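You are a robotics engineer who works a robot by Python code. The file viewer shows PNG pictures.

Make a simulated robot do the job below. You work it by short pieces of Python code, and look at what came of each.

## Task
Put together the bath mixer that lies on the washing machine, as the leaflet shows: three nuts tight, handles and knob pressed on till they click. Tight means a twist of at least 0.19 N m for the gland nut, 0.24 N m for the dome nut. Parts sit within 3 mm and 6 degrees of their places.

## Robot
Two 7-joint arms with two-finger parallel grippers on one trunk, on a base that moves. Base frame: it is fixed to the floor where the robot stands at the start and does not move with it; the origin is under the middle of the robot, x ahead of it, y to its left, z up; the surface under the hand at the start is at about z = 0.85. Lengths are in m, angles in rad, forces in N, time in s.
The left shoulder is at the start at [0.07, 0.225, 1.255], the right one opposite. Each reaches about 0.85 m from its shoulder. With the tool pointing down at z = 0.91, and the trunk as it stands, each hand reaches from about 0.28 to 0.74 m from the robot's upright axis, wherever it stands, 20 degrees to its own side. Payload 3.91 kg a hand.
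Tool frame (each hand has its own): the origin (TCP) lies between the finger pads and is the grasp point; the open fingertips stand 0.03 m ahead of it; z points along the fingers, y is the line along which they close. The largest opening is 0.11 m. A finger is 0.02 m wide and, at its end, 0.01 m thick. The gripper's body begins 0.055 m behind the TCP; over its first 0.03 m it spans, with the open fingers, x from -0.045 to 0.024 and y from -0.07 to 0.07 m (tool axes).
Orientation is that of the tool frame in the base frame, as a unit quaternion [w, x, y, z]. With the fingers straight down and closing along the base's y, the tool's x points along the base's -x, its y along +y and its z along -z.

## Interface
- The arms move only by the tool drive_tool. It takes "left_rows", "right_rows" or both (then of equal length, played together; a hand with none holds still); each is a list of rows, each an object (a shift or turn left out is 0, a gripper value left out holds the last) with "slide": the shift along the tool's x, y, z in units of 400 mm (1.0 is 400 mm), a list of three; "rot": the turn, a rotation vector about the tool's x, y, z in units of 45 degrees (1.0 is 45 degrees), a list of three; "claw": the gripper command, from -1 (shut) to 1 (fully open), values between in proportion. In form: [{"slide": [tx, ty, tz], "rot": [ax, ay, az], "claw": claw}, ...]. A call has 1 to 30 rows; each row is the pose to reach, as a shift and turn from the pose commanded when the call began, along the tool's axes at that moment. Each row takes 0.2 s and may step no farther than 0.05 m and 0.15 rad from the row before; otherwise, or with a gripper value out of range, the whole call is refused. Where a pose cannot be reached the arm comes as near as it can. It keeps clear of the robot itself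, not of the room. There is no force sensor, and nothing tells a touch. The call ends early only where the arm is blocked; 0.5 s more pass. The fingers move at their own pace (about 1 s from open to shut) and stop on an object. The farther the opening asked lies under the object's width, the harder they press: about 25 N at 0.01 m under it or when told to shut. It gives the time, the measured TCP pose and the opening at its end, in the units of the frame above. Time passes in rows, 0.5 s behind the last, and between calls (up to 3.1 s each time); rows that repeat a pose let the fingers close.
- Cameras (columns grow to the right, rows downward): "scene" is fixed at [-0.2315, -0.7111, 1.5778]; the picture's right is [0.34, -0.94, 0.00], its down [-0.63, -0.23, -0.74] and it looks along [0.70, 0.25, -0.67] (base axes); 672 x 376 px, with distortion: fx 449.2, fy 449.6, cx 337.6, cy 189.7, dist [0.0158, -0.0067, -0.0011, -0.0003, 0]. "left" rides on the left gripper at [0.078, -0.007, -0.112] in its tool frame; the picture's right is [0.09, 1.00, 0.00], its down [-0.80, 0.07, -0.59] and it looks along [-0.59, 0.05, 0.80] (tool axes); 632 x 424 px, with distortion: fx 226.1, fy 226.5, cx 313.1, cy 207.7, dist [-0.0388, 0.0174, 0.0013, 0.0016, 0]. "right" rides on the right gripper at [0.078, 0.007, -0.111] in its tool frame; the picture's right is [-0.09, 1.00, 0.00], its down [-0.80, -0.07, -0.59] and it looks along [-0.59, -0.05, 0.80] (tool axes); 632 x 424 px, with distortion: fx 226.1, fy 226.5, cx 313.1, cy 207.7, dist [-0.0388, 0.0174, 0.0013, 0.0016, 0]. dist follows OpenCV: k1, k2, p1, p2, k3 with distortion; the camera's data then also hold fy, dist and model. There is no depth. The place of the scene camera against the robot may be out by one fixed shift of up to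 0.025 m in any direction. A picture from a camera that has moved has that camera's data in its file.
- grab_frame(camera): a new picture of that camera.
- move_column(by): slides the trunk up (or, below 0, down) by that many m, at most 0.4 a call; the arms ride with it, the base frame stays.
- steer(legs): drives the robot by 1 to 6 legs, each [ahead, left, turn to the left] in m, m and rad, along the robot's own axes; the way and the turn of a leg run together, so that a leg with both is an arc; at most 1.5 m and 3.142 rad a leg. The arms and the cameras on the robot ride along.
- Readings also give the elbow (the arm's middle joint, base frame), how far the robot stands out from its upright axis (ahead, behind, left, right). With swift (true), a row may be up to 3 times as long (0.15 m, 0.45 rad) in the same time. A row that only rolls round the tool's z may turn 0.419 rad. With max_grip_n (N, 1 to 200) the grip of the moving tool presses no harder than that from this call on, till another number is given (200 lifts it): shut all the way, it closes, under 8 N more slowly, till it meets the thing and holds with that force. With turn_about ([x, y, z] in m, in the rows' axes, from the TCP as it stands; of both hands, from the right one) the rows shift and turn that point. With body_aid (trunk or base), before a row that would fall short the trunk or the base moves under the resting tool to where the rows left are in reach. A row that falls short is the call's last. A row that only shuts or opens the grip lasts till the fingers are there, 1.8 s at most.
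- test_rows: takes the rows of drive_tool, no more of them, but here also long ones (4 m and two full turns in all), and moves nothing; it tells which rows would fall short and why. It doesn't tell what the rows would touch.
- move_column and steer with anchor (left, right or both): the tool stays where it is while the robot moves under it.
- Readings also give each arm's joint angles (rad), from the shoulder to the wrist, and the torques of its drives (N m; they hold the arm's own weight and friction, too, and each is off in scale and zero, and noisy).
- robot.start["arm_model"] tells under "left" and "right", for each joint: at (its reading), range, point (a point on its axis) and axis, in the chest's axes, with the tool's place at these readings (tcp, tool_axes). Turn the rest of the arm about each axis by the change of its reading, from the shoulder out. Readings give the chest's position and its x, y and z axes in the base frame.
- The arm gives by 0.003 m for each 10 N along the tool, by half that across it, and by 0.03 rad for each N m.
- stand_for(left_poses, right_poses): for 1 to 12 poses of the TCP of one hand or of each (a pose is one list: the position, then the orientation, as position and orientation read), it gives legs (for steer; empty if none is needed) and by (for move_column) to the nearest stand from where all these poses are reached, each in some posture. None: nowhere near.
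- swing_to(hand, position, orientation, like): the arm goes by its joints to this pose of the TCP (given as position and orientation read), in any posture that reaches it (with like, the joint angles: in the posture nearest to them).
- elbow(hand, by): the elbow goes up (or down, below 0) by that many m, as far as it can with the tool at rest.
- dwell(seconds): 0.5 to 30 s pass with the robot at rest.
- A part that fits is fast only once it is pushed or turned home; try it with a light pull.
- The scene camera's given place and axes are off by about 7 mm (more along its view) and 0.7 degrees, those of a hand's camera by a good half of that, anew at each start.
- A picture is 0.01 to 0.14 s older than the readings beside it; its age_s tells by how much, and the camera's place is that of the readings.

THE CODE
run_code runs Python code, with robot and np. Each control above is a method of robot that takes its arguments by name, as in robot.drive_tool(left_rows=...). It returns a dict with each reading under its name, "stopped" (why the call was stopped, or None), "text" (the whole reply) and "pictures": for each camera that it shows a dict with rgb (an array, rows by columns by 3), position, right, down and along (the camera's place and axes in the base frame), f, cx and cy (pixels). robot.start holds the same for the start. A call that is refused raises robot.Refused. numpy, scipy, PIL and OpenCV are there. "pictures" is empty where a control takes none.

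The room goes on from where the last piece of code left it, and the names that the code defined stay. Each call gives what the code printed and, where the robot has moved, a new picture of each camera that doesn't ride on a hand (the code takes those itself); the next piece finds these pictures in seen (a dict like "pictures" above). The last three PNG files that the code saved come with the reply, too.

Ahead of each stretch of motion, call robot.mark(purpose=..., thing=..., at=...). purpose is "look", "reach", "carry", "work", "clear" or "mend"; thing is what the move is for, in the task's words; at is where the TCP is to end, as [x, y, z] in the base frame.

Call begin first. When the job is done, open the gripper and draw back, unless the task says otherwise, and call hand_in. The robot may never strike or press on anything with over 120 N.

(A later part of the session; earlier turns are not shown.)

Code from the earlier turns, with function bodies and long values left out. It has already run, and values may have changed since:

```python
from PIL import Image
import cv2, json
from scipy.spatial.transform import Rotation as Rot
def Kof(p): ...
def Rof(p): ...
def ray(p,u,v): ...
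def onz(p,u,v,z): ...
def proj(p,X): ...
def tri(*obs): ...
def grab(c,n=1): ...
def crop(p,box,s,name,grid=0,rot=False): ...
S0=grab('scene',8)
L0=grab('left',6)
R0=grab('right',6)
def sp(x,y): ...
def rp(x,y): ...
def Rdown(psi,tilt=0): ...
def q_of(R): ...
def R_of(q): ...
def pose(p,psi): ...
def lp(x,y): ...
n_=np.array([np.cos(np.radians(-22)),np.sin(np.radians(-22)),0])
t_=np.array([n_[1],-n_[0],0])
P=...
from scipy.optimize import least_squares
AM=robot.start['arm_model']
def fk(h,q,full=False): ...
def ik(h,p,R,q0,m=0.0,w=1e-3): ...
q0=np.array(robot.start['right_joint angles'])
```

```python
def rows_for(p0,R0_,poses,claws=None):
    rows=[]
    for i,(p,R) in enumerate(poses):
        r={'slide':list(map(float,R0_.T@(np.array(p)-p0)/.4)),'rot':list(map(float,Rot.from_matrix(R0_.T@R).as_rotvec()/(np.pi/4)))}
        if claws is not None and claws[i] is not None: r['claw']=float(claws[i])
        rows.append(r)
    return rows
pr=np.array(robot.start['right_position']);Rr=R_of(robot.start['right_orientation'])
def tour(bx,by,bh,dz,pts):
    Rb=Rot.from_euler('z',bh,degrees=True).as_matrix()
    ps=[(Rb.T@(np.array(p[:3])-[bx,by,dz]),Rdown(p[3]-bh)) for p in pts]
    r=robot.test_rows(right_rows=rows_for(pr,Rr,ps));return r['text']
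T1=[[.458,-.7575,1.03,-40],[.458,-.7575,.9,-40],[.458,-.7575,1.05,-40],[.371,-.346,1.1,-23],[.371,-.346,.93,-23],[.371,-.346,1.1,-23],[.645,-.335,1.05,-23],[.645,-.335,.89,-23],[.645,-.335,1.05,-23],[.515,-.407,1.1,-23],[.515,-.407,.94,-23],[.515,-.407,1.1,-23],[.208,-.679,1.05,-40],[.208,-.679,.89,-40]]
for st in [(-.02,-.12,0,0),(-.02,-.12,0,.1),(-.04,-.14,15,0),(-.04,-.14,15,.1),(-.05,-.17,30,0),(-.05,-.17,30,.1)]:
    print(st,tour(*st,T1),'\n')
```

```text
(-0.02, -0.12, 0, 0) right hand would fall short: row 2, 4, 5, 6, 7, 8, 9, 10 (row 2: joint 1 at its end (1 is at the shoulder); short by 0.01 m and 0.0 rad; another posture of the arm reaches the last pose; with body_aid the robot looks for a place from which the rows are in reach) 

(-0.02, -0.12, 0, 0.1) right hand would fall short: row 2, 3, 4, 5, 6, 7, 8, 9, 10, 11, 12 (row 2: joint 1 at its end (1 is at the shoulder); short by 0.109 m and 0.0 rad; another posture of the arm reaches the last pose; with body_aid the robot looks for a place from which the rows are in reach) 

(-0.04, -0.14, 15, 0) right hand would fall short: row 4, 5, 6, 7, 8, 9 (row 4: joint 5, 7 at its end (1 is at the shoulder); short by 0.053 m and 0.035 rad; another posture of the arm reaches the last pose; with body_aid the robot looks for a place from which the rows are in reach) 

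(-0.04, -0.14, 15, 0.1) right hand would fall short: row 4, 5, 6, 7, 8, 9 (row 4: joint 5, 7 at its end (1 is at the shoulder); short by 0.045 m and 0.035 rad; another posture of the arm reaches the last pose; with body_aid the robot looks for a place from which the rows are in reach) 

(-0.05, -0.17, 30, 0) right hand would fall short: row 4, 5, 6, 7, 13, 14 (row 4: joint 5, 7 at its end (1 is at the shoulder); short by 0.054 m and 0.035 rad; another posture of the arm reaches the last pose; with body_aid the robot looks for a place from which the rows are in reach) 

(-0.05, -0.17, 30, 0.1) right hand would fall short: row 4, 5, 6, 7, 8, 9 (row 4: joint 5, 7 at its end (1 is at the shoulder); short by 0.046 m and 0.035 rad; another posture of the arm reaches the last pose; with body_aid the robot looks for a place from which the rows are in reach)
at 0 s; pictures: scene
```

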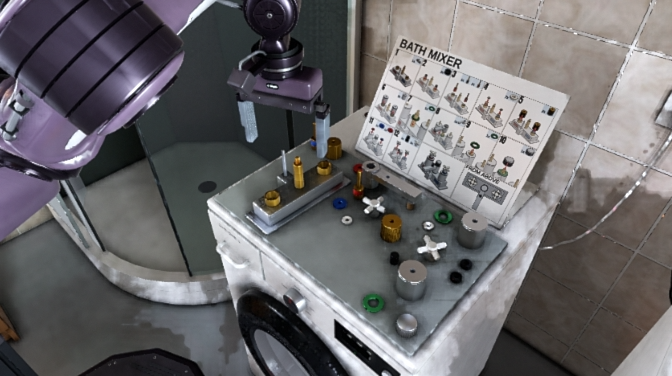

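```python
def skew(a): return np.array([[0,-a[2],a[1]],[a[2],0,-a[0]],[-a[1],a[0],0]])
ARM={}
for h in AM:
    m=AM[h];ax=np.array(m['axis']);ax/=np.linalg.norm(ax,axis=1)[:,None]
    ARM[h]=dict(ax=ax,K=[skew(a) for a in ax],K2=[skew(a)@skew(a) for a in ax],pt=np.array(m['point']),at=np.array(m['at']),tcp=np.array(m['tcp']),A=np.array(m['tool_axes']).T,rg=np.array(m['range']))
def fkj(h,q):
    m=ARM[h];R=np.eye(3);t=np.zeros(3);P=np.zeros((7,3));Ax=np.zeros((7,3));d=q-m['at'];s=np.sin(d);c=1-np.cos(d)
    for i in range(7):
        p=m['pt'][i];P[i]=R@p+t;Ax[i]=R@m['ax'][i]
        R=R@(np.eye(3)+s[i]*m['K'][i]+c[i]*m['K2'][i]);t=P[i]-R@p
    T=R@m['tcp']+t;J=np.vstack([np.cross(Ax,T-P).T,Ax.T]);return T,R@m['A'],J,P
def ik2(h,p,R,q,it=60,opt=True):
    rg=ARM[h]['rg'];q=q.copy();mid=rg.mean(1);hw=(rg[:,1]-rg[:,0])/2
    for k in range(it):
        T,A,J,P=fkj(h,q);E=R@A.T
        e=np.r_[p-T,0.3*cv2.Rodrigues(E)[0].ravel()];J=J.copy();J[3:]*=.3
        Jp=J.T@np.linalg.inv(J@J.T+1e-4*np.eye(6));dq=Jp@e
        if opt and k<it-8:
            mg=np.minimum(q-rg[:,0],rg[:,1]-q);g=np.sign(mid-q)*np.exp(-mg/.2);g[6]=0
            nv=np.linalg.svd(J)[2][-1];dq+=nv*np.clip(nv@g*.5,-.1,.1)
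        dq*=min(1,.4/(np.abs(dq).max()+1e-9));q=q+dq;q[6]=(q[6]+np.pi)%(2*np.pi)-np.pi;q[:6]=np.clip(q[:6],rg[:6,0],rg[:6,1])
    return q,np.linalg.norm(e),P
rng=np.random.default_rng(0)
def sols(h,p,R,n=25):
    rg=ARM[h]['rg'];out=[]
    for i in range(n):
        q,e,P=ik2(h,p,R,rng.uniform(rg[:,0],rg[:,1]))
        if e<5e-4 and not any(np.abs(q-o[0]).max()<.35 for o in out):
            out.append((q,np.minimum(q-rg[:,0],rg[:,1]-q)[:6].min(),P[3]))
    return sorted(out,key=lambda o:-o[1])
for (bx,by,bh,dz) in [(-.02,-.12,0,0),(-.02,-.12,0,.15)]:
  print('STAND',bx,by,bh,dz)
  Rb=Rot.from_euler('z',bh,degrees=True).as_matrix();c=np.array([bx,by,1.2555+dz])
  for p in [[.458,-.7575,.9,-40],[.371,-.346,1.08,-23],[.371,-.346,.93,-23],[.645,-.335,.89,-23],[.515,-.407,1.08,-23],[.208,-.679,.89,-40]]:
    print(p)
    for q,mg,el in sols('right',Rb.T@(np.array(p[:3])-c),Rdown(p[3]-bh)): print('   ',q.round(2),round(mg,2),(Rb@el+c).round(2))
```

```text
STAND -0.02 -0.12 0 0
[0.458, -0.7575, 0.9, -40]
    [ 0.73  0.68  0.67  0.64 -1.03 -1.62  0.81] 0.39 [ 0.21 -0.54  1.1 ]
    [ 0.72  0.54  0.43  0.78  0.79 -1.68 -0.77] 0.33 [ 0.23 -0.5   1.08]
    [ 0.64  0.57  0.72  0.85 -0.59 -1.7   0.41] 0.31 [ 0.21 -0.52  1.07]
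    [ 1.53  0.93 -2.22  0.52 -1.17  0.56  1.99] 0.3 [ 0.24 -0.57  1.24]
    [ 1.58  0.64  2.32  0.59  1.1   0.61 -2.25] 0.24 [ 0.28 -0.53  1.25]
[0.371, -0.346, 1.08, -23]
    [-0.56  2.35  0.68  2.19 -1.13  0.48 -3.11] 0.22 [ 0.18 -0.55  1.43]
    [ 2.43  0.88 -2.28  2.17 -1.29  0.43  3.13] 0.18 [ 0.19 -0.56  1.4 ]
[0.371, -0.346, 0.93, -23]
    [ 1.87  0.93 -2.16  2.08 -1.18 -0.01  3.07] 0.28 [ 0.23 -0.57  1.3 ]
    [-0.98  2.41  0.59  2.11 -0.89  0.11 -3.11] 0.16 [ 0.25 -0.53  1.37]
[0.645, -0.335, 0.89, -23]
    [ 0.97  0.07  0.04  0.59 -0.79 -1.56  1.12] 0.45 [ 0.3  -0.36  1.1 ]
    [ 0.86 -0.03 -0.05  0.77  0.3  -1.64  0.16] 0.37 [ 0.29 -0.33  1.08]
    [ 1.5  -0.04  2.52  0.37  1.02  0.82 -1.78] 0.05 [ 0.34 -0.34  1.22]
    [ 1.51  0.02 -2.52  0.4  -1.    0.82  2.63] 0.04 [ 0.34 -0.34  1.22]
[0.515, -0.407, 1.08, -23]
    [ 2.22  0.67 -2.33  1.51 -1.29  0.52  2.69] 0.18 [ 0.25 -0.52  1.39]
    [ 2.29 -0.34  2.41  1.58  1.02  0.67 -2.3 ] 0.06 [ 0.27 -0.25  1.43]
    [-0.85  2.52  0.69  1.54 -1.18  0.58  2.74] 0.05 [ 0.24 -0.51  1.41]
[0.208, -0.679, 0.89, -40]
    [ 0.48  1.98 -1.24  1.88 -0.78  0.15  2.3 ] 0.58 [ 0.   -0.62  1.35]
    [ 0.83  1.95 -1.46  1.86 -0.94  0.09  2.23] 0.53 [-0.02 -0.63  1.32]
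    [ 0.1   2.06 -1.05  1.9  -0.57  0.22  2.41] 0.51 [ 0.04 -0.62  1.38]
    [ 1.91  0.41  2.09  1.87  0.86  0.12 -3.12] 0.47 [ 0.3  -0.48  1.34]
    [2.34 0.65 2.23 1.92 0.33 0.26 2.89] 0.34 [ 0.22 -0.54  1.41]
    [-0.54  2.34 -0.89  1.92  0.01  0.29  2.72] 0.23 [ 0.16 -0.57  1.42]
    [ 0.    0.05  1.11  1.92  0.04 -1.97 -0.45] 0.03 [ 0.06 -0.38  0.96]
STAND -0.02 -0.12 0 0.15
[0.458, -0.7575, 0.9, -40]
[0.371, -0.346, 1.08, -23]
    [ 1.87  0.93 -2.16  2.08 -1.18 -0.01  3.07] 0.28 [ 0.23 -0.57  1.45]
    [-0.98  2.41  0.59  2.11 -0.89  0.11 -3.11] 0.16 [ 0.25 -0.53  1.52]
[0.371, -0.346, 0.93, -23]
    [ 1.29  0.86 -1.95  1.76 -1.02 -0.29  2.83] 0.45 [ 0.25 -0.56  1.34]
    [-0.17 -0.06  0.12  1.83 -0.37 -1.67  0.64] 0.34 [ 0.02 -0.33  1.11]
    [-0.14  0.1  -0.2   1.81  0.71 -1.68 -0.1 ] 0.32 [ 0.03 -0.37  1.11]
    [ 0.01  0.22 -0.41  1.7   1.38 -1.78 -0.55] 0.09 [ 0.07 -0.4   1.11]
[0.645, -0.335, 0.89, -23]
[0.515, -0.407, 1.08, -23]
    [ 1.8   0.73 -2.16  1.45 -1.16  0.22  2.68] 0.31 [ 0.28 -0.53  1.45]
    [ 1.94 -0.35  2.39  1.5   0.9   0.39 -2.31] 0.05 [ 0.32 -0.25  1.5 ]
    [-1.13  2.56  0.59  1.51 -0.86  0.4   2.86] 0.01 [ 0.28 -0.5   1.5 ]
    [ 0.4   0.08  0.08  1.59  0.1  -2.    0.2 ] 0.01 [ 0.18 -0.37  1.14]
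[0.208, -0.679, 0.89, -40]
    [ 0.03  1.59 -1.04  1.54 -0.56  0.04  2.25] 0.9 [ 0.06 -0.64  1.39]
    [ 0.73  1.58 -1.73  1.54 -0.57  0.04  2.24] 0.84 [ 0.05 -0.64  1.39]
    [-0.36  1.59 -0.66  1.54 -0.55  0.05  2.26] 0.79 [ 0.06 -0.64  1.4 ]
    [-0.01  0.05  1.25  1.51 -0.79 -1.54  0.24] 0.45 [ 0.05 -0.38  1.11]
    [ 0.03  0.02  1.    1.51  0.76 -1.54 -1.06] 0.42 [ 0.07 -0.37  1.11]
    [ 1.19  0.3   2.17  1.45  1.06 -0.31 -2.65] 0.4 [ 0.3  -0.45  1.29]
    [-0.77  1.11  0.3   1.46 -1.02 -0.27  1.84] 0.38 [-0.03 -0.61  1.3 ]
    [ 2.83  1.55  2.43  1.54 -0.55  0.05  2.26] 0.13 [ 0.06 -0.64  1.4 ]
at 0 s; pictures: none, as the robot has not moved
```

```python
TG=[[.458,-.7575,.91],[.51,-.69,.887],[.208,-.679,.89],[.237,-.61,.887],[.643,-.335,.90],[.62,-.39,.9],[.59,-.475,.887],[.371,-.346,1.07],[.371,-.346,.95],[.515,-.407,1.07],[.465,-.325,1.06]]
seeds={'C':np.array([.2,.2,.3,1.4,0,-1.7,0]),'B':np.array([1.7,.8,-2.1,1.5,-1.1,.2,2.])}
import time;t0=time.time();res=[]
for fam in 'CB':
  for bh in [-15,0,15,30]:
    for ts in [.26,.32]:
      for dz in ([.13,.16,.19] if fam=='C' else [0,.06,.12]):
        Rb=Rot.from_euler('z',bh,degrees=True).as_matrix();so=Rb@np.array([.066,-.2224,0])
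        b=.045*n_+(ts-so@t_)*t_;c=b+[0,0,1.2555+dz];mm=[]
        for p in TG:
            q,e,P=ik2('right',Rb.T@(np.array(p)-c),Rdown(-23-bh),seeds[fam],it=30)
            rg=ARM['right']['rg'];mm.append(np.minimum(q-rg[:,0],rg[:,1]-q)[:6].min() if e<1e-3 else -e*10)
        res.append((min(mm),fam,bh,ts,dz,b[:2].round(3),np.round(mm,2)))
for r in sorted(res,key=lambda r:-r[0])[:14]: print(round(r[0],2),*r[1:])
print(time.time()-t0)
```

```text
0.21 B 0 0.32 0 [-0.01  -0.145] [0.25 0.31 0.43 0.37 0.25 0.32 0.33 0.22 0.29 0.21 0.28]
0.19 B 15 0.32 0.12 [-0.026 -0.186] [0.59 0.59 0.45 0.56 0.41 0.45 0.5  0.19 0.38 0.22 0.27]
0.15 B 0 0.26 0.06 [ 0.012 -0.09 ] [0.3  0.37 0.59 0.58 0.37 0.37 0.4  0.15 0.29 0.2  0.25]
0.12 B 15 0.32 0.06 [-0.026 -0.186] [0.4  0.44 0.43 0.41 0.37 0.38 0.4  0.12 0.28 0.14 0.22]
0.11 B 0 0.26 0.12 [ 0.012 -0.09 ] [0.12 0.11 0.59 0.64 0.12 0.45 0.48 0.21 0.38 0.26 0.3 ]
0.09 B 0 0.26 0 [ 0.012 -0.09 ] [0.27 0.31 0.45 0.42 0.32 0.32 0.33 0.09 0.21 0.14 0.21]
0.07 C 15 0.26 0.19 [-0.004 -0.13 ] [0.48 0.47 0.37 0.2  0.54 0.57 0.64 0.09 0.3  0.07 0.08]
0.07 C 15 0.32 0.19 [-0.026 -0.186] [0.67 0.66 0.22 0.12 0.35 0.54 0.6  0.07 0.39 0.08 0.09]
0.07 B 15 0.32 0 [-0.026 -0.186] [0.18 0.27 0.27 0.29 0.32 0.32 0.32 0.07 0.19 0.07 0.17]
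0.07 B 15 0.26 0.12 [-0.004 -0.13 ] [0.62 0.61 0.29 0.49 0.45 0.47 0.52 0.07 0.4  0.15 0.21]
0.07 B 30 0.32 0.12 [-0.046 -0.235] [0.58 0.66 0.21 0.47 0.46 0.48 0.55 0.07 0.4  0.09 0.18]
0.06 C 30 0.26 0.19 [-0.024 -0.179] [0.67 0.72 0.31 0.12 0.6  0.6  0.63 0.11 0.19 0.06 0.08]
0.04 B 0 0.32 0.06 [-0.01  -0.145] [0.38 0.41 0.58 0.54 0.04 0.37 0.39 0.26 0.33 0.25 0.31]
0.03 B 30 0.26 0.12 [-0.024 -0.179] [0.52 0.63 0.05 0.29 0.48 0.51 0.59 0.07 0.32 0.03 0.08]
10.909815788269043
at 0 s; pictures: none, as the robot has not moved
```

```python
robot.mark(purpose='reach',thing='bath mixer parts',at=[0.32,-0.55,1.26])
r=robot.steer(legs=[[-0.033,-0.165,0.175]]);print(r['text'])
if not r['stopped']:
    r=robot.move_column(by=0.09);print(r['text'])
last=r
L1=grab('left',4);R1=grab('right',4)
crop(L1,(0,0,632,424),2,'a.png');crop(R1,(0,0,632,424),2,'b.png')
```

```text
time_s: 1.8
left_position: [0.4891, -0.0936, 1.1992]
left_orientation: [0.0, -0.088, 0.996, -0.001]
left_width: 0.1101
left_joint angles: [2.292, -0.031, -2.007, 1.197, -1.461, 0.829, 2.683]
left_joint torques: [18.69, 1.54, 4.39, -6.52, -0.14, 0.11, 0.03]
left_elbow: [0.2433, 0.0788, 1.4462]
right_position: [0.3369, -0.5453, 1.1729]
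right_orientation: [-0.001, -0.089, 0.996, 0.0]
right_width: 0.1101
right_joint angles: [0.553, 2.299, -0.305, 2.199, -1.464, 0.693, 1.918]
right_joint torques: [3.15, 9.55, 5.6, -4.33, -0.03, -0.08, -0.05]
right_elbow: [0.0467, -0.6168, 1.4307]
trunk travel left (down, up): [-0.75, 0.19]
robot x, y, heading: [-0.0185, -0.1639, 0.174]
stands out: [0.564, 0.265, 0.287, 0.529]
chest position: [-0.013, -0.1662, 1.2551]
chest axes: [[0.9845, 0.1754, -0.0034], [-0.1754, 0.9845, -0.0003], [0.0033, 0.0009, 1.0]]
time_s: 3.4
left_position: [0.489, -0.0978, 1.2868]
left_orientation: [-0.001, -0.088, 0.996, 0.0]
left_width: 0.1101
left_joint angles: [2.288, -0.031, -2.004, 1.199, -1.463, 0.824, 2.684]
left_joint torques: [18.52, 2.33, 4.17, -6.5, -0.22, 0.08, -0.03]
left_elbow: [0.2452, 0.0812, 1.5371]
right_position: [0.3367, -0.5496, 1.2608]
right_orientation: [-0.001, -0.087, 0.996, 0.001]
right_width: 0.1101
right_joint angles: [0.557, 2.297, -0.314, 2.199, -1.461, 0.689, 1.918]
right_joint torques: [2.49, 9.71, 6.13, -4.19, -0.17, 0.1, -0.05]
right_elbow: [0.0466, -0.6171, 1.5221]
trunk travel left (down, up): [-0.84, 0.1]
robot x, y, heading: [-0.0186, -0.1643, 0.174]
stands out: [0.564, 0.265, 0.284, 0.533]
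chest position: [-0.0128, -0.1704, 1.3453]
chest axes: [[0.9845, 0.1752, -0.0032], [-0.1752, 0.9845, 0.0023], [0.0036, -0.0017, 1.0]]
at 3 s; pictures: scene, a.png, b.png
```

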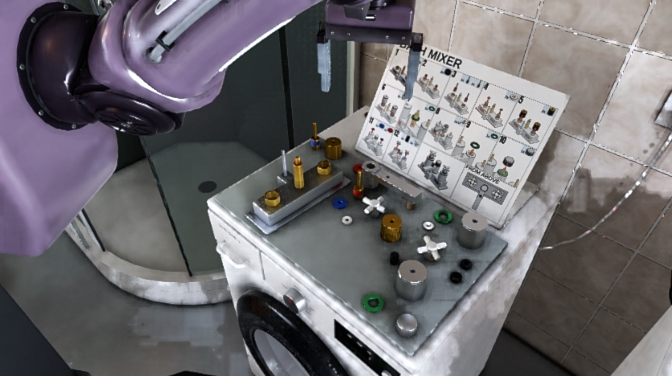

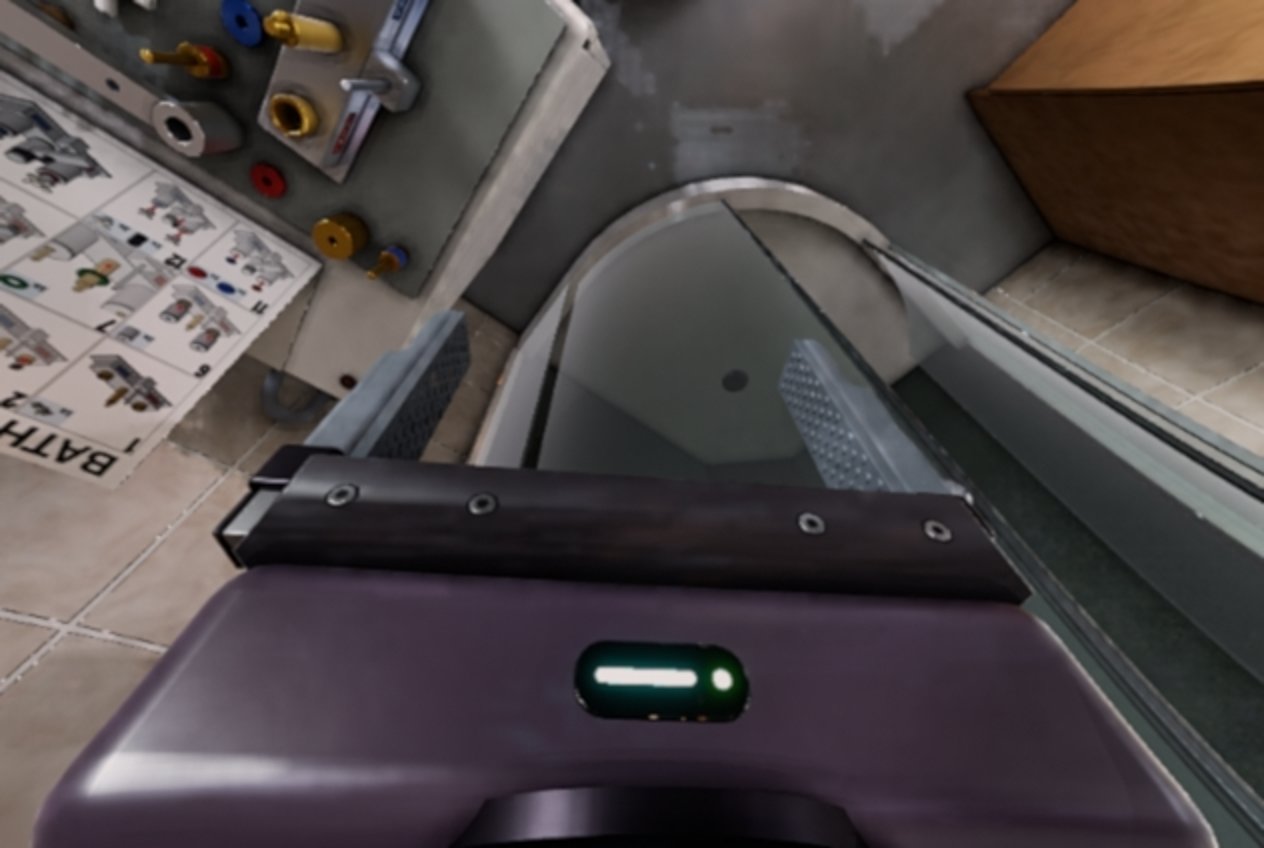

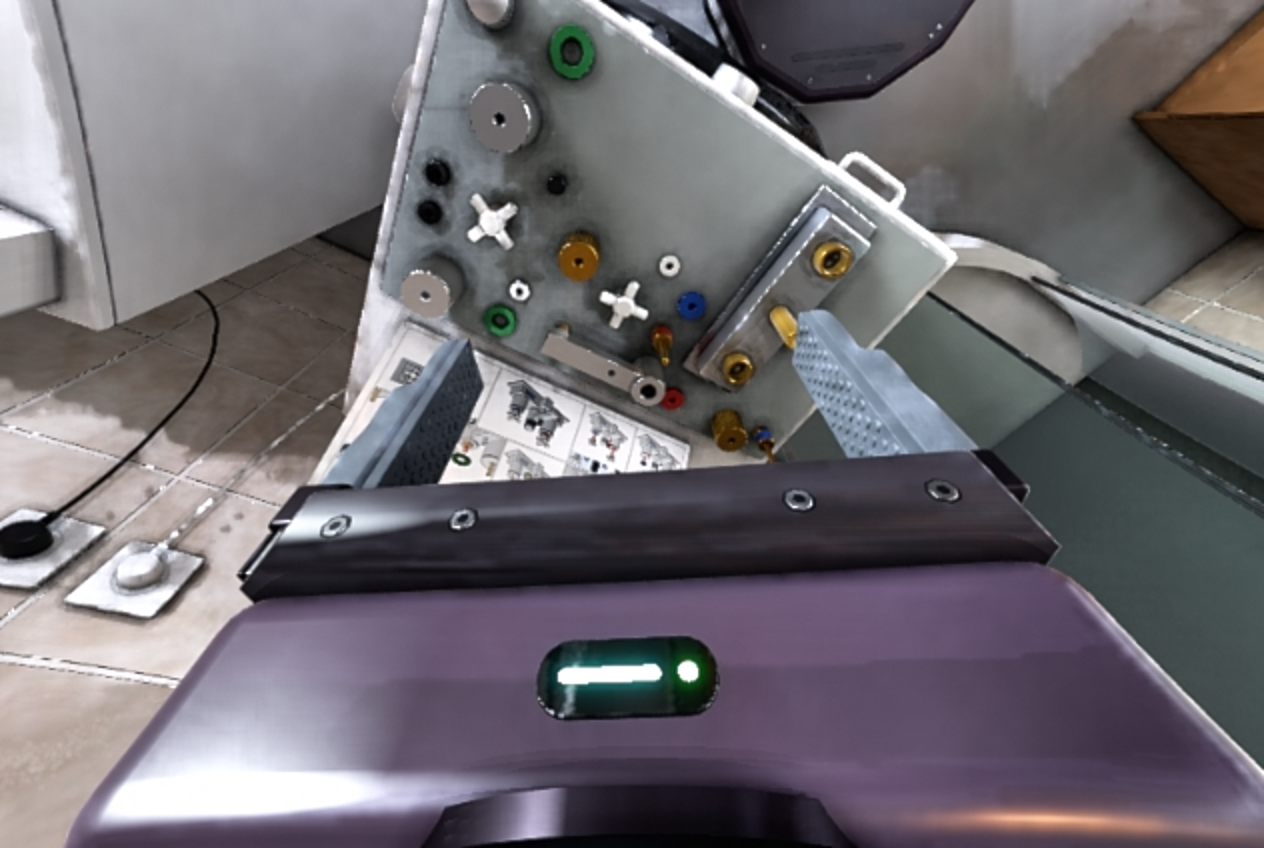

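```python
def cur(r=None):
    r=r or last; return np.array(r['right_position']),R_of(r['right_orientation'])
def test(pts,r=None):
    p0,R0_=cur(r);return robot.test_rows(right_rows=rows_for(p0,R0_,[(np.array(p[:3]),Rdown(p[3])) for p in pts]))['text']
def ikw(p,psi,seed,h='right',r=None):
    r=r or last;C=np.array(r['chest axes']).T;c=np.array(r['chest position'])
    q,e,P=ik2(h,C.T@(np.array(p)-c),C.T@Rdown(psi),np.array(seed,float));return q,e,C@P[3]+c
print(test([[.36,-.73,1.03,67],[.346,-.744,.89,67],[.36,-.73,1.05,67],[.371,-.346,1.05,67],[.371,-.346,.95,67],[.515,-.407,1.07,67],[.643,-.335,1.0,67],[.643,-.335,.9,67]]))
for p in TG+[[.36,-.73,1.05],[.346,-.744,.89]]:
    q,e,el=ikw(p,67,seeds['B']);print(p,q.round(2),round(e,4),el.round(2))
crop(R1,(180,0,420,240),5,'a.png',grid=20)
```

```text
right hand would fall short: row 7, 8 (row 7: joint 1, 2 at its end (1 is at the shoulder); short by 0.07 m and 0.0 rad; another posture of the arm reaches the last pose; with body_aid the robot looks for a place from which the rows are in reach)
[0.458, -0.7575, 0.91] [ 1.25  1.31 -1.88  0.91 -1.02  0.29  0.27] 0.0 [ 0.23 -0.64  1.31]
[0.51, -0.69, 0.887] [ 1.26  1.14 -1.91  0.88 -0.99  0.27  0.43] 0.0 [ 0.27 -0.61  1.29]
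[0.208, -0.679, 0.89] [ 0.74  1.94 -1.85  1.89 -0.47 -0.01  0.47] 0.0 [ 0.08 -0.67  1.41]
[0.237, -0.61, 0.887] [ 0.78  1.86 -1.79  2.02 -0.57 -0.17  0.61] 0.0 [ 0.09 -0.67  1.39]
[0.643, -0.335, 0.9] [ 1.39  0.3  -2.11  0.6  -1.06  0.37  1.02] 0.0 [ 0.38 -0.4   1.28]
[0.62, -0.39, 0.9] [ 1.41  0.54 -2.03  0.84 -1.06  0.24  0.98] 0.0 [ 0.37 -0.47  1.29]
[0.59, -0.475, 0.887] [ 1.37  0.76 -1.98  0.97 -1.03  0.18  0.86] 0.0 [ 0.34 -0.53  1.29]
[0.371, -0.346, 1.07] [ 2.1   1.07 -2.22  2.3  -1.28  0.07  1.74] 0.0 [ 0.28 -0.6   1.42]
[0.371, -0.346, 0.95] [ 1.56  1.05 -2.06  2.1  -1.14 -0.25  1.58] 0.0 [ 0.3  -0.6   1.33]
[0.515, -0.407, 1.07] [ 2.02  0.97 -2.23  1.72 -1.26  0.21  1.28] 0.0 [ 0.3  -0.58  1.41]
[0.465, -0.325, 1.06] [ 2.    0.85 -2.2   1.92 -1.2   0.16  1.6 ] 0.0 [ 0.32 -0.55  1.42]
[0.36, -0.73, 1.05] [ 0.29  2.02 -0.92  1.68 -0.94  0.37  0.53] 0.0 [ 0.12 -0.65  1.46]
[0.346, -0.744, 0.89] [ 0.96  1.64 -1.73  1.38 -0.81  0.17  0.38] 0.0 [ 0.14 -0.67  1.34]
at 3 s; pictures: scene, a.png
```

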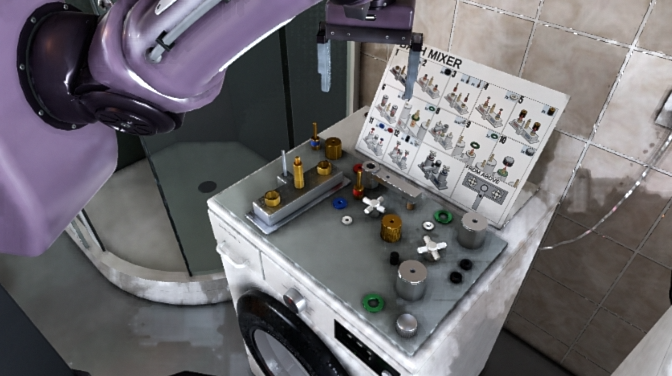

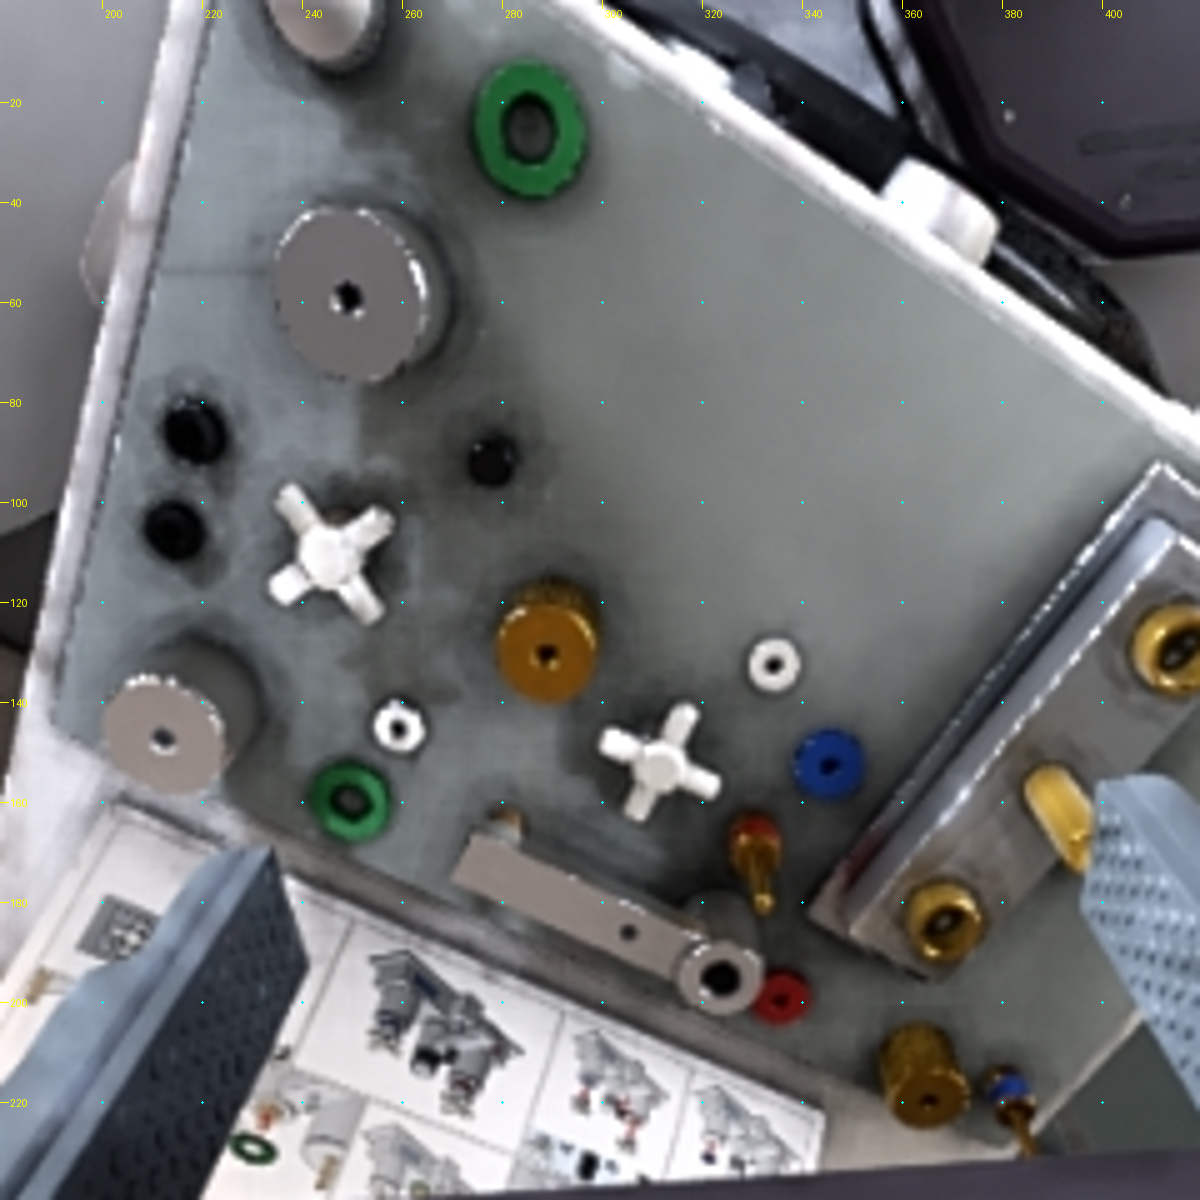

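```python
CMD={'p':np.array(last['right_position']),'psi':10.0,'R':Rdown(10.0),'w':.11}
LOG=[];V={}
def c_of(w): return float(np.clip(w/.055-1,-1,1))
def mkpath(p0,psi0,wps,rad=.04):
    W=[np.r_[p0,psi0]]+[np.array(w,float) for w in wps];D=[W[0]]
    for i in range(1,len(W)-1):
        a,b,c=W[i-1],W[i],W[i+1];la=np.linalg.norm((b-a)[:3]);lc=np.linalg.norm((c-b)[:3])
        fa=min(.5,rad/max(la,1e-6));fc=min(.5,rad/max(lc,1e-6));s=b+(a-b)*fa;e=b+(c-b)*fc
        for u in np.linspace(0,1,9): D.append((1-u)**2*s+2*u*(1-u)*b+u*u*e)
    D.append(W[-1]);return np.array(D)
def sample(D,v=.04,wv=7.5,nmin=2):
    d=np.diff(D,axis=0);c=np.maximum(np.linalg.norm(d[:,:3],axis=1)/v,np.abs(d[:,3])/wv)+1e-9;s=np.r_[0,np.cumsum(c)];L=s[-1]
    N=max(nmin,int(np.ceil(L+(2.2 if L>1 else 0))))
    prof=np.minimum(1,np.minimum((np.arange(N)+1)/2.2,(N-np.arange(N))/3.));u=np.cumsum(prof)/prof.sum()*L
    return np.array([np.interp(u,s,D[:,k]) for k in range(4)]).T
def play(S,ws=None,quiet=False,**kw):
    global last
    i=0
    while i<len(S):
        ch=S[i:i+30];cl=None if ws is None else [None if w is None else c_of(w) for w in ws[i:i+30]]
        r=robot.drive_tool(right_rows=rows_for(CMD['p'],CMD['R'],[(s[:3],Rdown(s[3])) for s in ch],cl),**kw);last=r
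        if r['stopped']:
            print('STOPPED',r['stopped']);print(r['text']);return False
        CMD['p']=ch[-1][:3].copy();CMD['psi']=float(ch[-1][3]);CMD['R']=Rdown(ch[-1][3]);i+=30
    if ws is not None and any(w is not None for w in ws): CMD['w']=[w for w in ws if w is not None][-1]
    LOG.append((CMD['p'].copy(),CMD['psi'],r))
    if not quiet: rep()
    return True
def rep():
    p,R=cur();print('t',last['time_s'],'cmd',CMD['p'],round(CMD['psi'],1),'d_mm',((p-CMD['p'])*1e3).round(1),'drot',Rot.from_matrix(R@CMD['R'].T).as_rotvec().round(4),'w',last['right_width'],'\n   q',last['right_joint angles'],'tau',last['right_joint torques'],'chest',last['chest position'])
def go(wps,w=None,v=.04,rad=.04,wat=0,check=True,wv=7.5,**kw):
    S=sample(mkpath(CMD['p'],CMD['psi'],wps,rad),v,wv)
    if check and len(S)<=30:
        t=robot.test_rows(right_rows=rows_for(CMD['p'],CMD['R'],[(s[:3],Rdown(s[3])) for s in S]))['text']
        if 'short' in t.split('\n')[0] and 'would fall' in t: print('NOT MOVED',t);return False
    ws=None if w is None else [w if i>=min(wat,len(S)-1) else None for i in range(len(S))]
    return play(S,ws,**kw)
def snap(name,n=4):
    r=robot.grab_frame(camera='right');p=grab('right',n)
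    rr=r if 'right_position' in r else last
    p['tcp']=np.array(rr['right_position']);p['Rt']=R_of(rr['right_orientation']);p['w']=rr['right_width'];p['cp']=CMD['p'].copy();p['cR']=CMD['R'].copy();V[name]=p;return p
R0['tcp']=np.array(robot.start['right_position']);R0['Rt']=R_of(robot.start['right_orientation']);R0['w']=.1101;V['R0']=R0
R1['tcp']=np.array(last['right_position']);R1['Rt']=R_of(last['right_orientation']);R1['w']=.1101;R1['cp']=CMD['p'].copy();R1['cR']=CMD['R'].copy();V['R1']=R1
print(test([[.35,-.72,1.07,20]]))
robot.mark(purpose='reach',thing='seat rubber',at=[.346,-.744,.89])
go([[.36,-.715,1.07,20]],w=.07)
p=snap('a1');print(robot.grab_frame(camera='right').keys());crop(p,(0,0,632,300),2.4,'a.png',grid=20)
```

```text
every row is in reach
t 6.2 cmd [ 0.36  -0.715  1.07 ] 20.0 d_mm [-1.4  2.   1.2] drot [-0.003   0.0056  0.0026] w 0.0697 
   q [0.319, 2.091, -0.897, 1.772, -0.962, 0.377, 1.403] tau [4.72, 16.02, 6.16, -2.3, -0.16, -0.07, 0.04] chest [-0.0123, -0.1707, 1.3451]
dict_keys(['stopped', 'text', 'taken', 'pictures'])
at 6 s; pictures: scene, a.png
```

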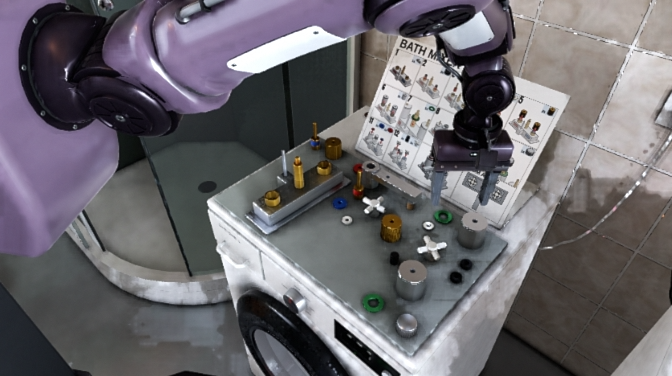

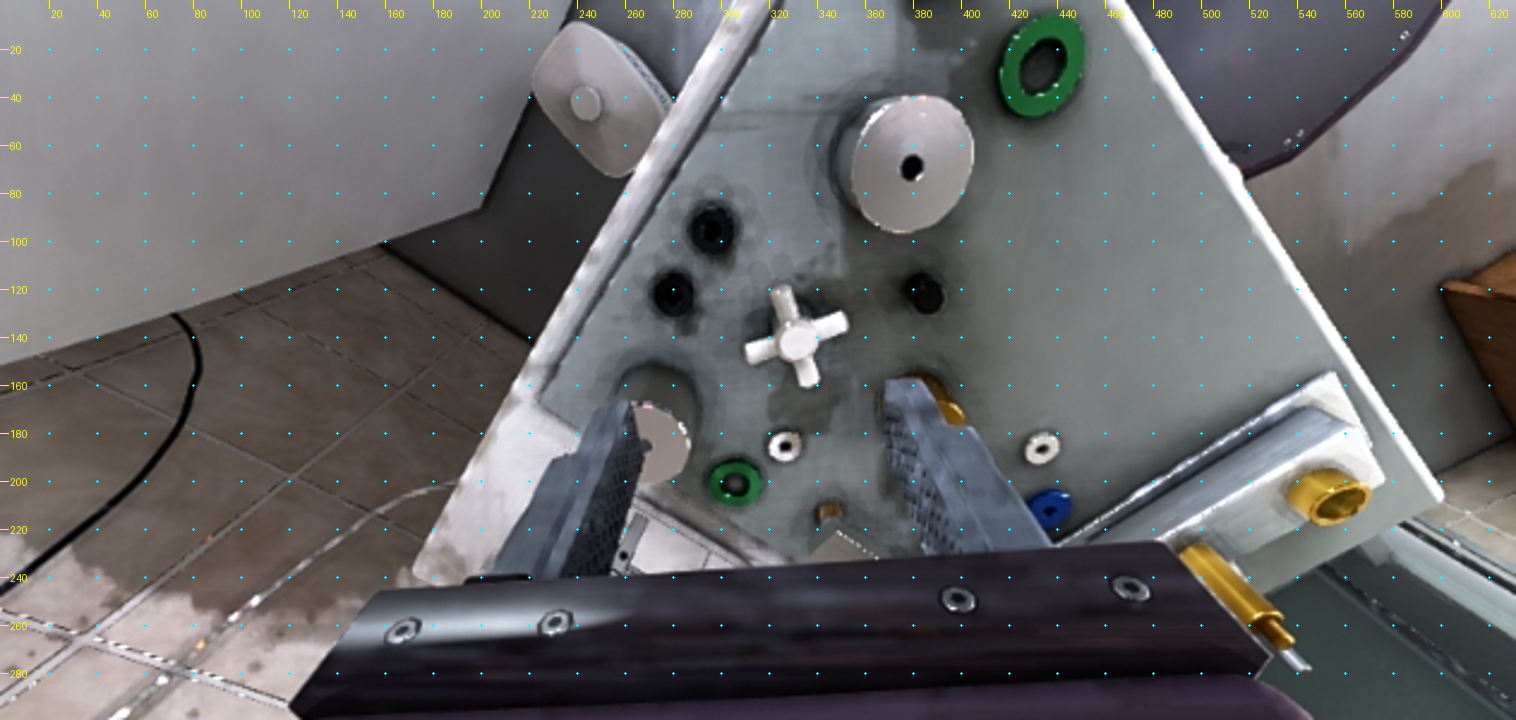

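```python
from scipy.ndimage import map_coordinates,gaussian_filter
from scipy.optimize import minimize
from PIL import ImageDraw
def samp(img,uv): return np.stack([map_coordinates(img[...,k],[uv[:,1],uv[:,0]],order=3,prefilter=False,mode='nearest') for k in range(3)],-1)
def circ(p,X,r,span=.003,arcs=None,it=3,fixr=False):
    img=p['rgb'].astype(float);X=np.array(X,float)
    th=np.linspace(0,2*np.pi,72,endpoint=False)
    if arcs is not None: th=np.concatenate([np.radians(np.arange(a,b,4.)) for a,b in arcs])
    U=np.c_[np.cos(th),np.sin(th),0*th];r0=r
    for k in range(it):
        s=np.linspace(-span,span,41);P=X+U[:,None,:]*(r+s)[None,:,None]
        I=samp(img,proj(p,P.reshape(-1,3))).reshape(len(th),41,3)
        G=np.linalg.norm(np.gradient(I,axis=1),axis=2);G=gaussian_filter(G,(0,1.));Gw=G*np.exp(-.5*(s/span)**2)
        j=Gw[:,1:-1].argmax(1)+1;ii=np.arange(len(th));a,b,c=G[ii,j-1],G[ii,j],G[ii,j+1]
        off=np.clip(.5*(a-c)/np.minimum(a-2*b+c,-1e-9),-1,1);rr=r+s[j]+off*(s[1]-s[0]);E=X[:2]+U[:,:2]*rr[:,None]
        w=np.sqrt(np.minimum(b/np.median(b),1.3))
        f=lambda z:w*(np.linalg.norm(E-z[:2],axis=1)-(r0 if fixr else z[2]))*1e3
        z=least_squares(f,[X[0],X[1],r],loss='cauchy',f_scale=.3).x;X[:2]=z[:2];r=r0 if fixr else z[2];span=max(span*.7,.0012)
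    return X,r,float(np.median(np.abs(f(z))))
def overlay(p,circs,box,s,name,pts=None,grid=0):
    crop(p,box,s,name,grid=grid);im=Image.open(name);d=ImageDraw.Draw(im);th=np.linspace(0,2*np.pi,48,endpoint=False)
    for X,r in circs:
        uv=proj(p,np.array(X)+r*np.c_[np.cos(th),np.sin(th),0*th])
        for u,v in uv: a,b=(u-box[0]+.5)*s,(v-box[1]+.5)*s;d.ellipse([a-1,b-1,a+1,b+1],fill='magenta')
    if pts is not None:
        for u,v in proj(p,pts): a,b=(u-box[0]+.5)*s,(v-box[1]+.5)*s;d.line([a-4,b,a+4,b],fill='lime');d.line([a,b-4,a,b+4],fill='lime')
    im.save(name)
def f1(x,y): return (180+x/5-.5,y/5-.5)
def fa(x,y): return (x/2.4-.5,y/2.4-.5)
init={'R0':{'greenA':rp(391,276),'coverA':rp(255,458),'washA':rp(728,652),'blue':rp(798,720),'rubA':rp(208,558),'rubB':rp(217,633),'seatN':rp(1064,603),'seatF':rp(918,850),'crossA':rp(322,643),'crossB':rp(644,754),'coverB':rp(232,804)},
'R1':{'greenA':f1(530,129),'coverA':f1(347,297),'washA':f1(773,665),'blue':f1(829,765),'rubA':f1(195,430),'rubB':f1(175,530),'seatN':f1(1180,651),'seatF':f1(944,924),'crossA':f1(330,560),'crossB':f1(660,766),'coverB':f1(163,738),'washB':f1(399,727),'greenB':f1(351,800),'glandA':f1(547,654),'red':f1(780,997),'hub':f1(720,978),'glandB':f1(928,1102)},
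'a1':{'greenA':fa(1042,66),'coverA':fa(912,167),'washA':fa(1042,448),'blue':fa(1050,509),'rubA':fa(712,229),'rubB':fa(673,293),'crossA':fa(798,343),'washB':fa(785,445),'greenB':fa(735,483)}}
ZR={'greenA':(.853,.02),'greenB':(.853,.02),'coverA':(.91,.027),'coverB':(.91,.027),'washA':(.853,.011),'washB':(.853,.011),'blue':(.853,.016),'red':(.853,.016),'rubA':(.857,.0105),'rubB':(.857,.0105),'glandA':(.895,.019),'glandB':(.895,.019),'hub':(.905,.02),'seatN':(.92,.015),'seatF':(.92,.015)}
for k in ZR:
    ob=[(V[v],*init[v][k]) for v in init if k in init[v]]
    if len(ob)>1: print(k,*tri(*ob))
crop(V['a1'],(250,60,420,230),7,'a.png',grid=10)
```

```text
greenA [ 0.2348 -0.608   0.8652] [0.0004, 0.0009, 0.0005]
greenB [ 0.4985 -0.6886  0.8673] [0.0002, 0.0002]
coverA [ 0.2877 -0.6632  0.9179] [0.0007, 0.0011, 0.0005]
coverB [ 0.4529 -0.753   0.9176] [0.0, 0.0]
washA [ 0.4162 -0.4947  0.8673] [0.0006, 0.0012, 0.0007]
washB [ 0.4597 -0.6637  0.8675] [0.0004, 0.0004]
blue [ 0.4587 -0.4625  0.8704] [0.0009, 0.0016, 0.0008]
rubA [ 0.3425 -0.7405  0.866 ] [0.0002, 0.0003, 0.0001]
rubB [ 0.3812 -0.7545  0.8666] [0.0002, 0.0003, 0.0004]
seatN [ 0.3826 -0.3361  0.9101] [0.0003, 0.0003]
seatF [ 0.5159 -0.4039  0.9141] [0.0006, 0.0006]
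at 6 s; pictures: a.png
```

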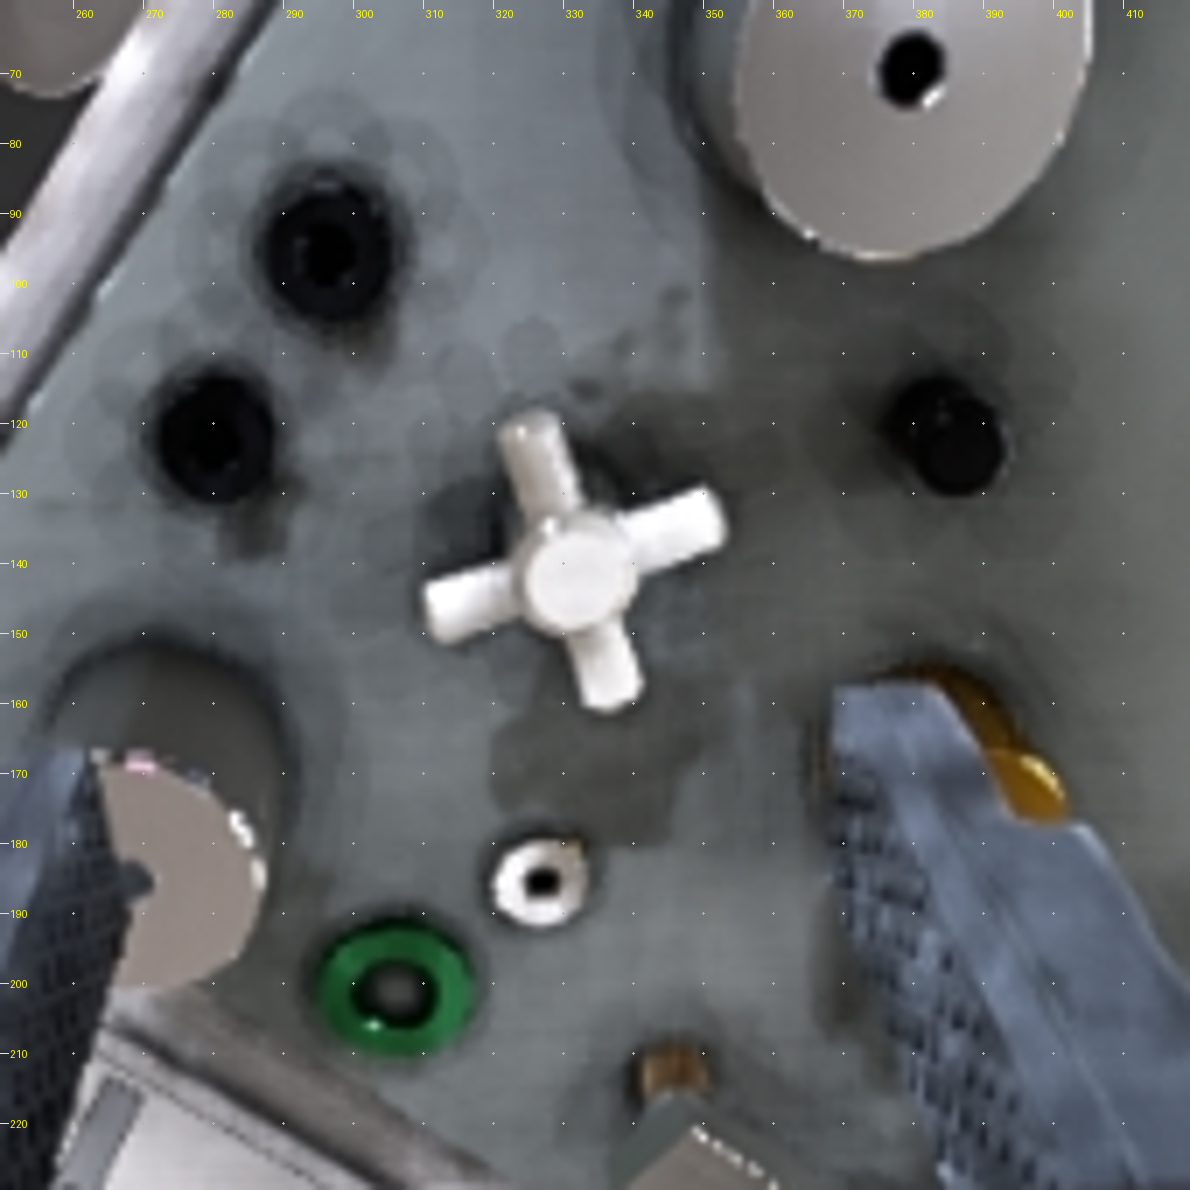

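```python
go([[.3435,-.742,.94,20]],w=.034)
p=snap('a2');crop(p,(0,0,632,300),2.4,'a.png',grid=20);crop(p,(250,90,390,240),8,'b.png',grid=10)
```

```text
t 8.0 cmd [ 0.3435 -0.742   0.94  ] 20.0 d_mm [-2.1  2.1 -0.4] drot [-0.0007  0.0039  0.0006] w 0.0342 
   q [0.237, 1.827, -1.08, 1.564, -0.737, 0.251, 1.332] tau [4.83, 17.62, 5.35, -2.03, -0.15, 0.07, -0.07] chest [-0.0124, -0.1707, 1.3451]
at 8 s; pictures: scene, a.png, b.png
```

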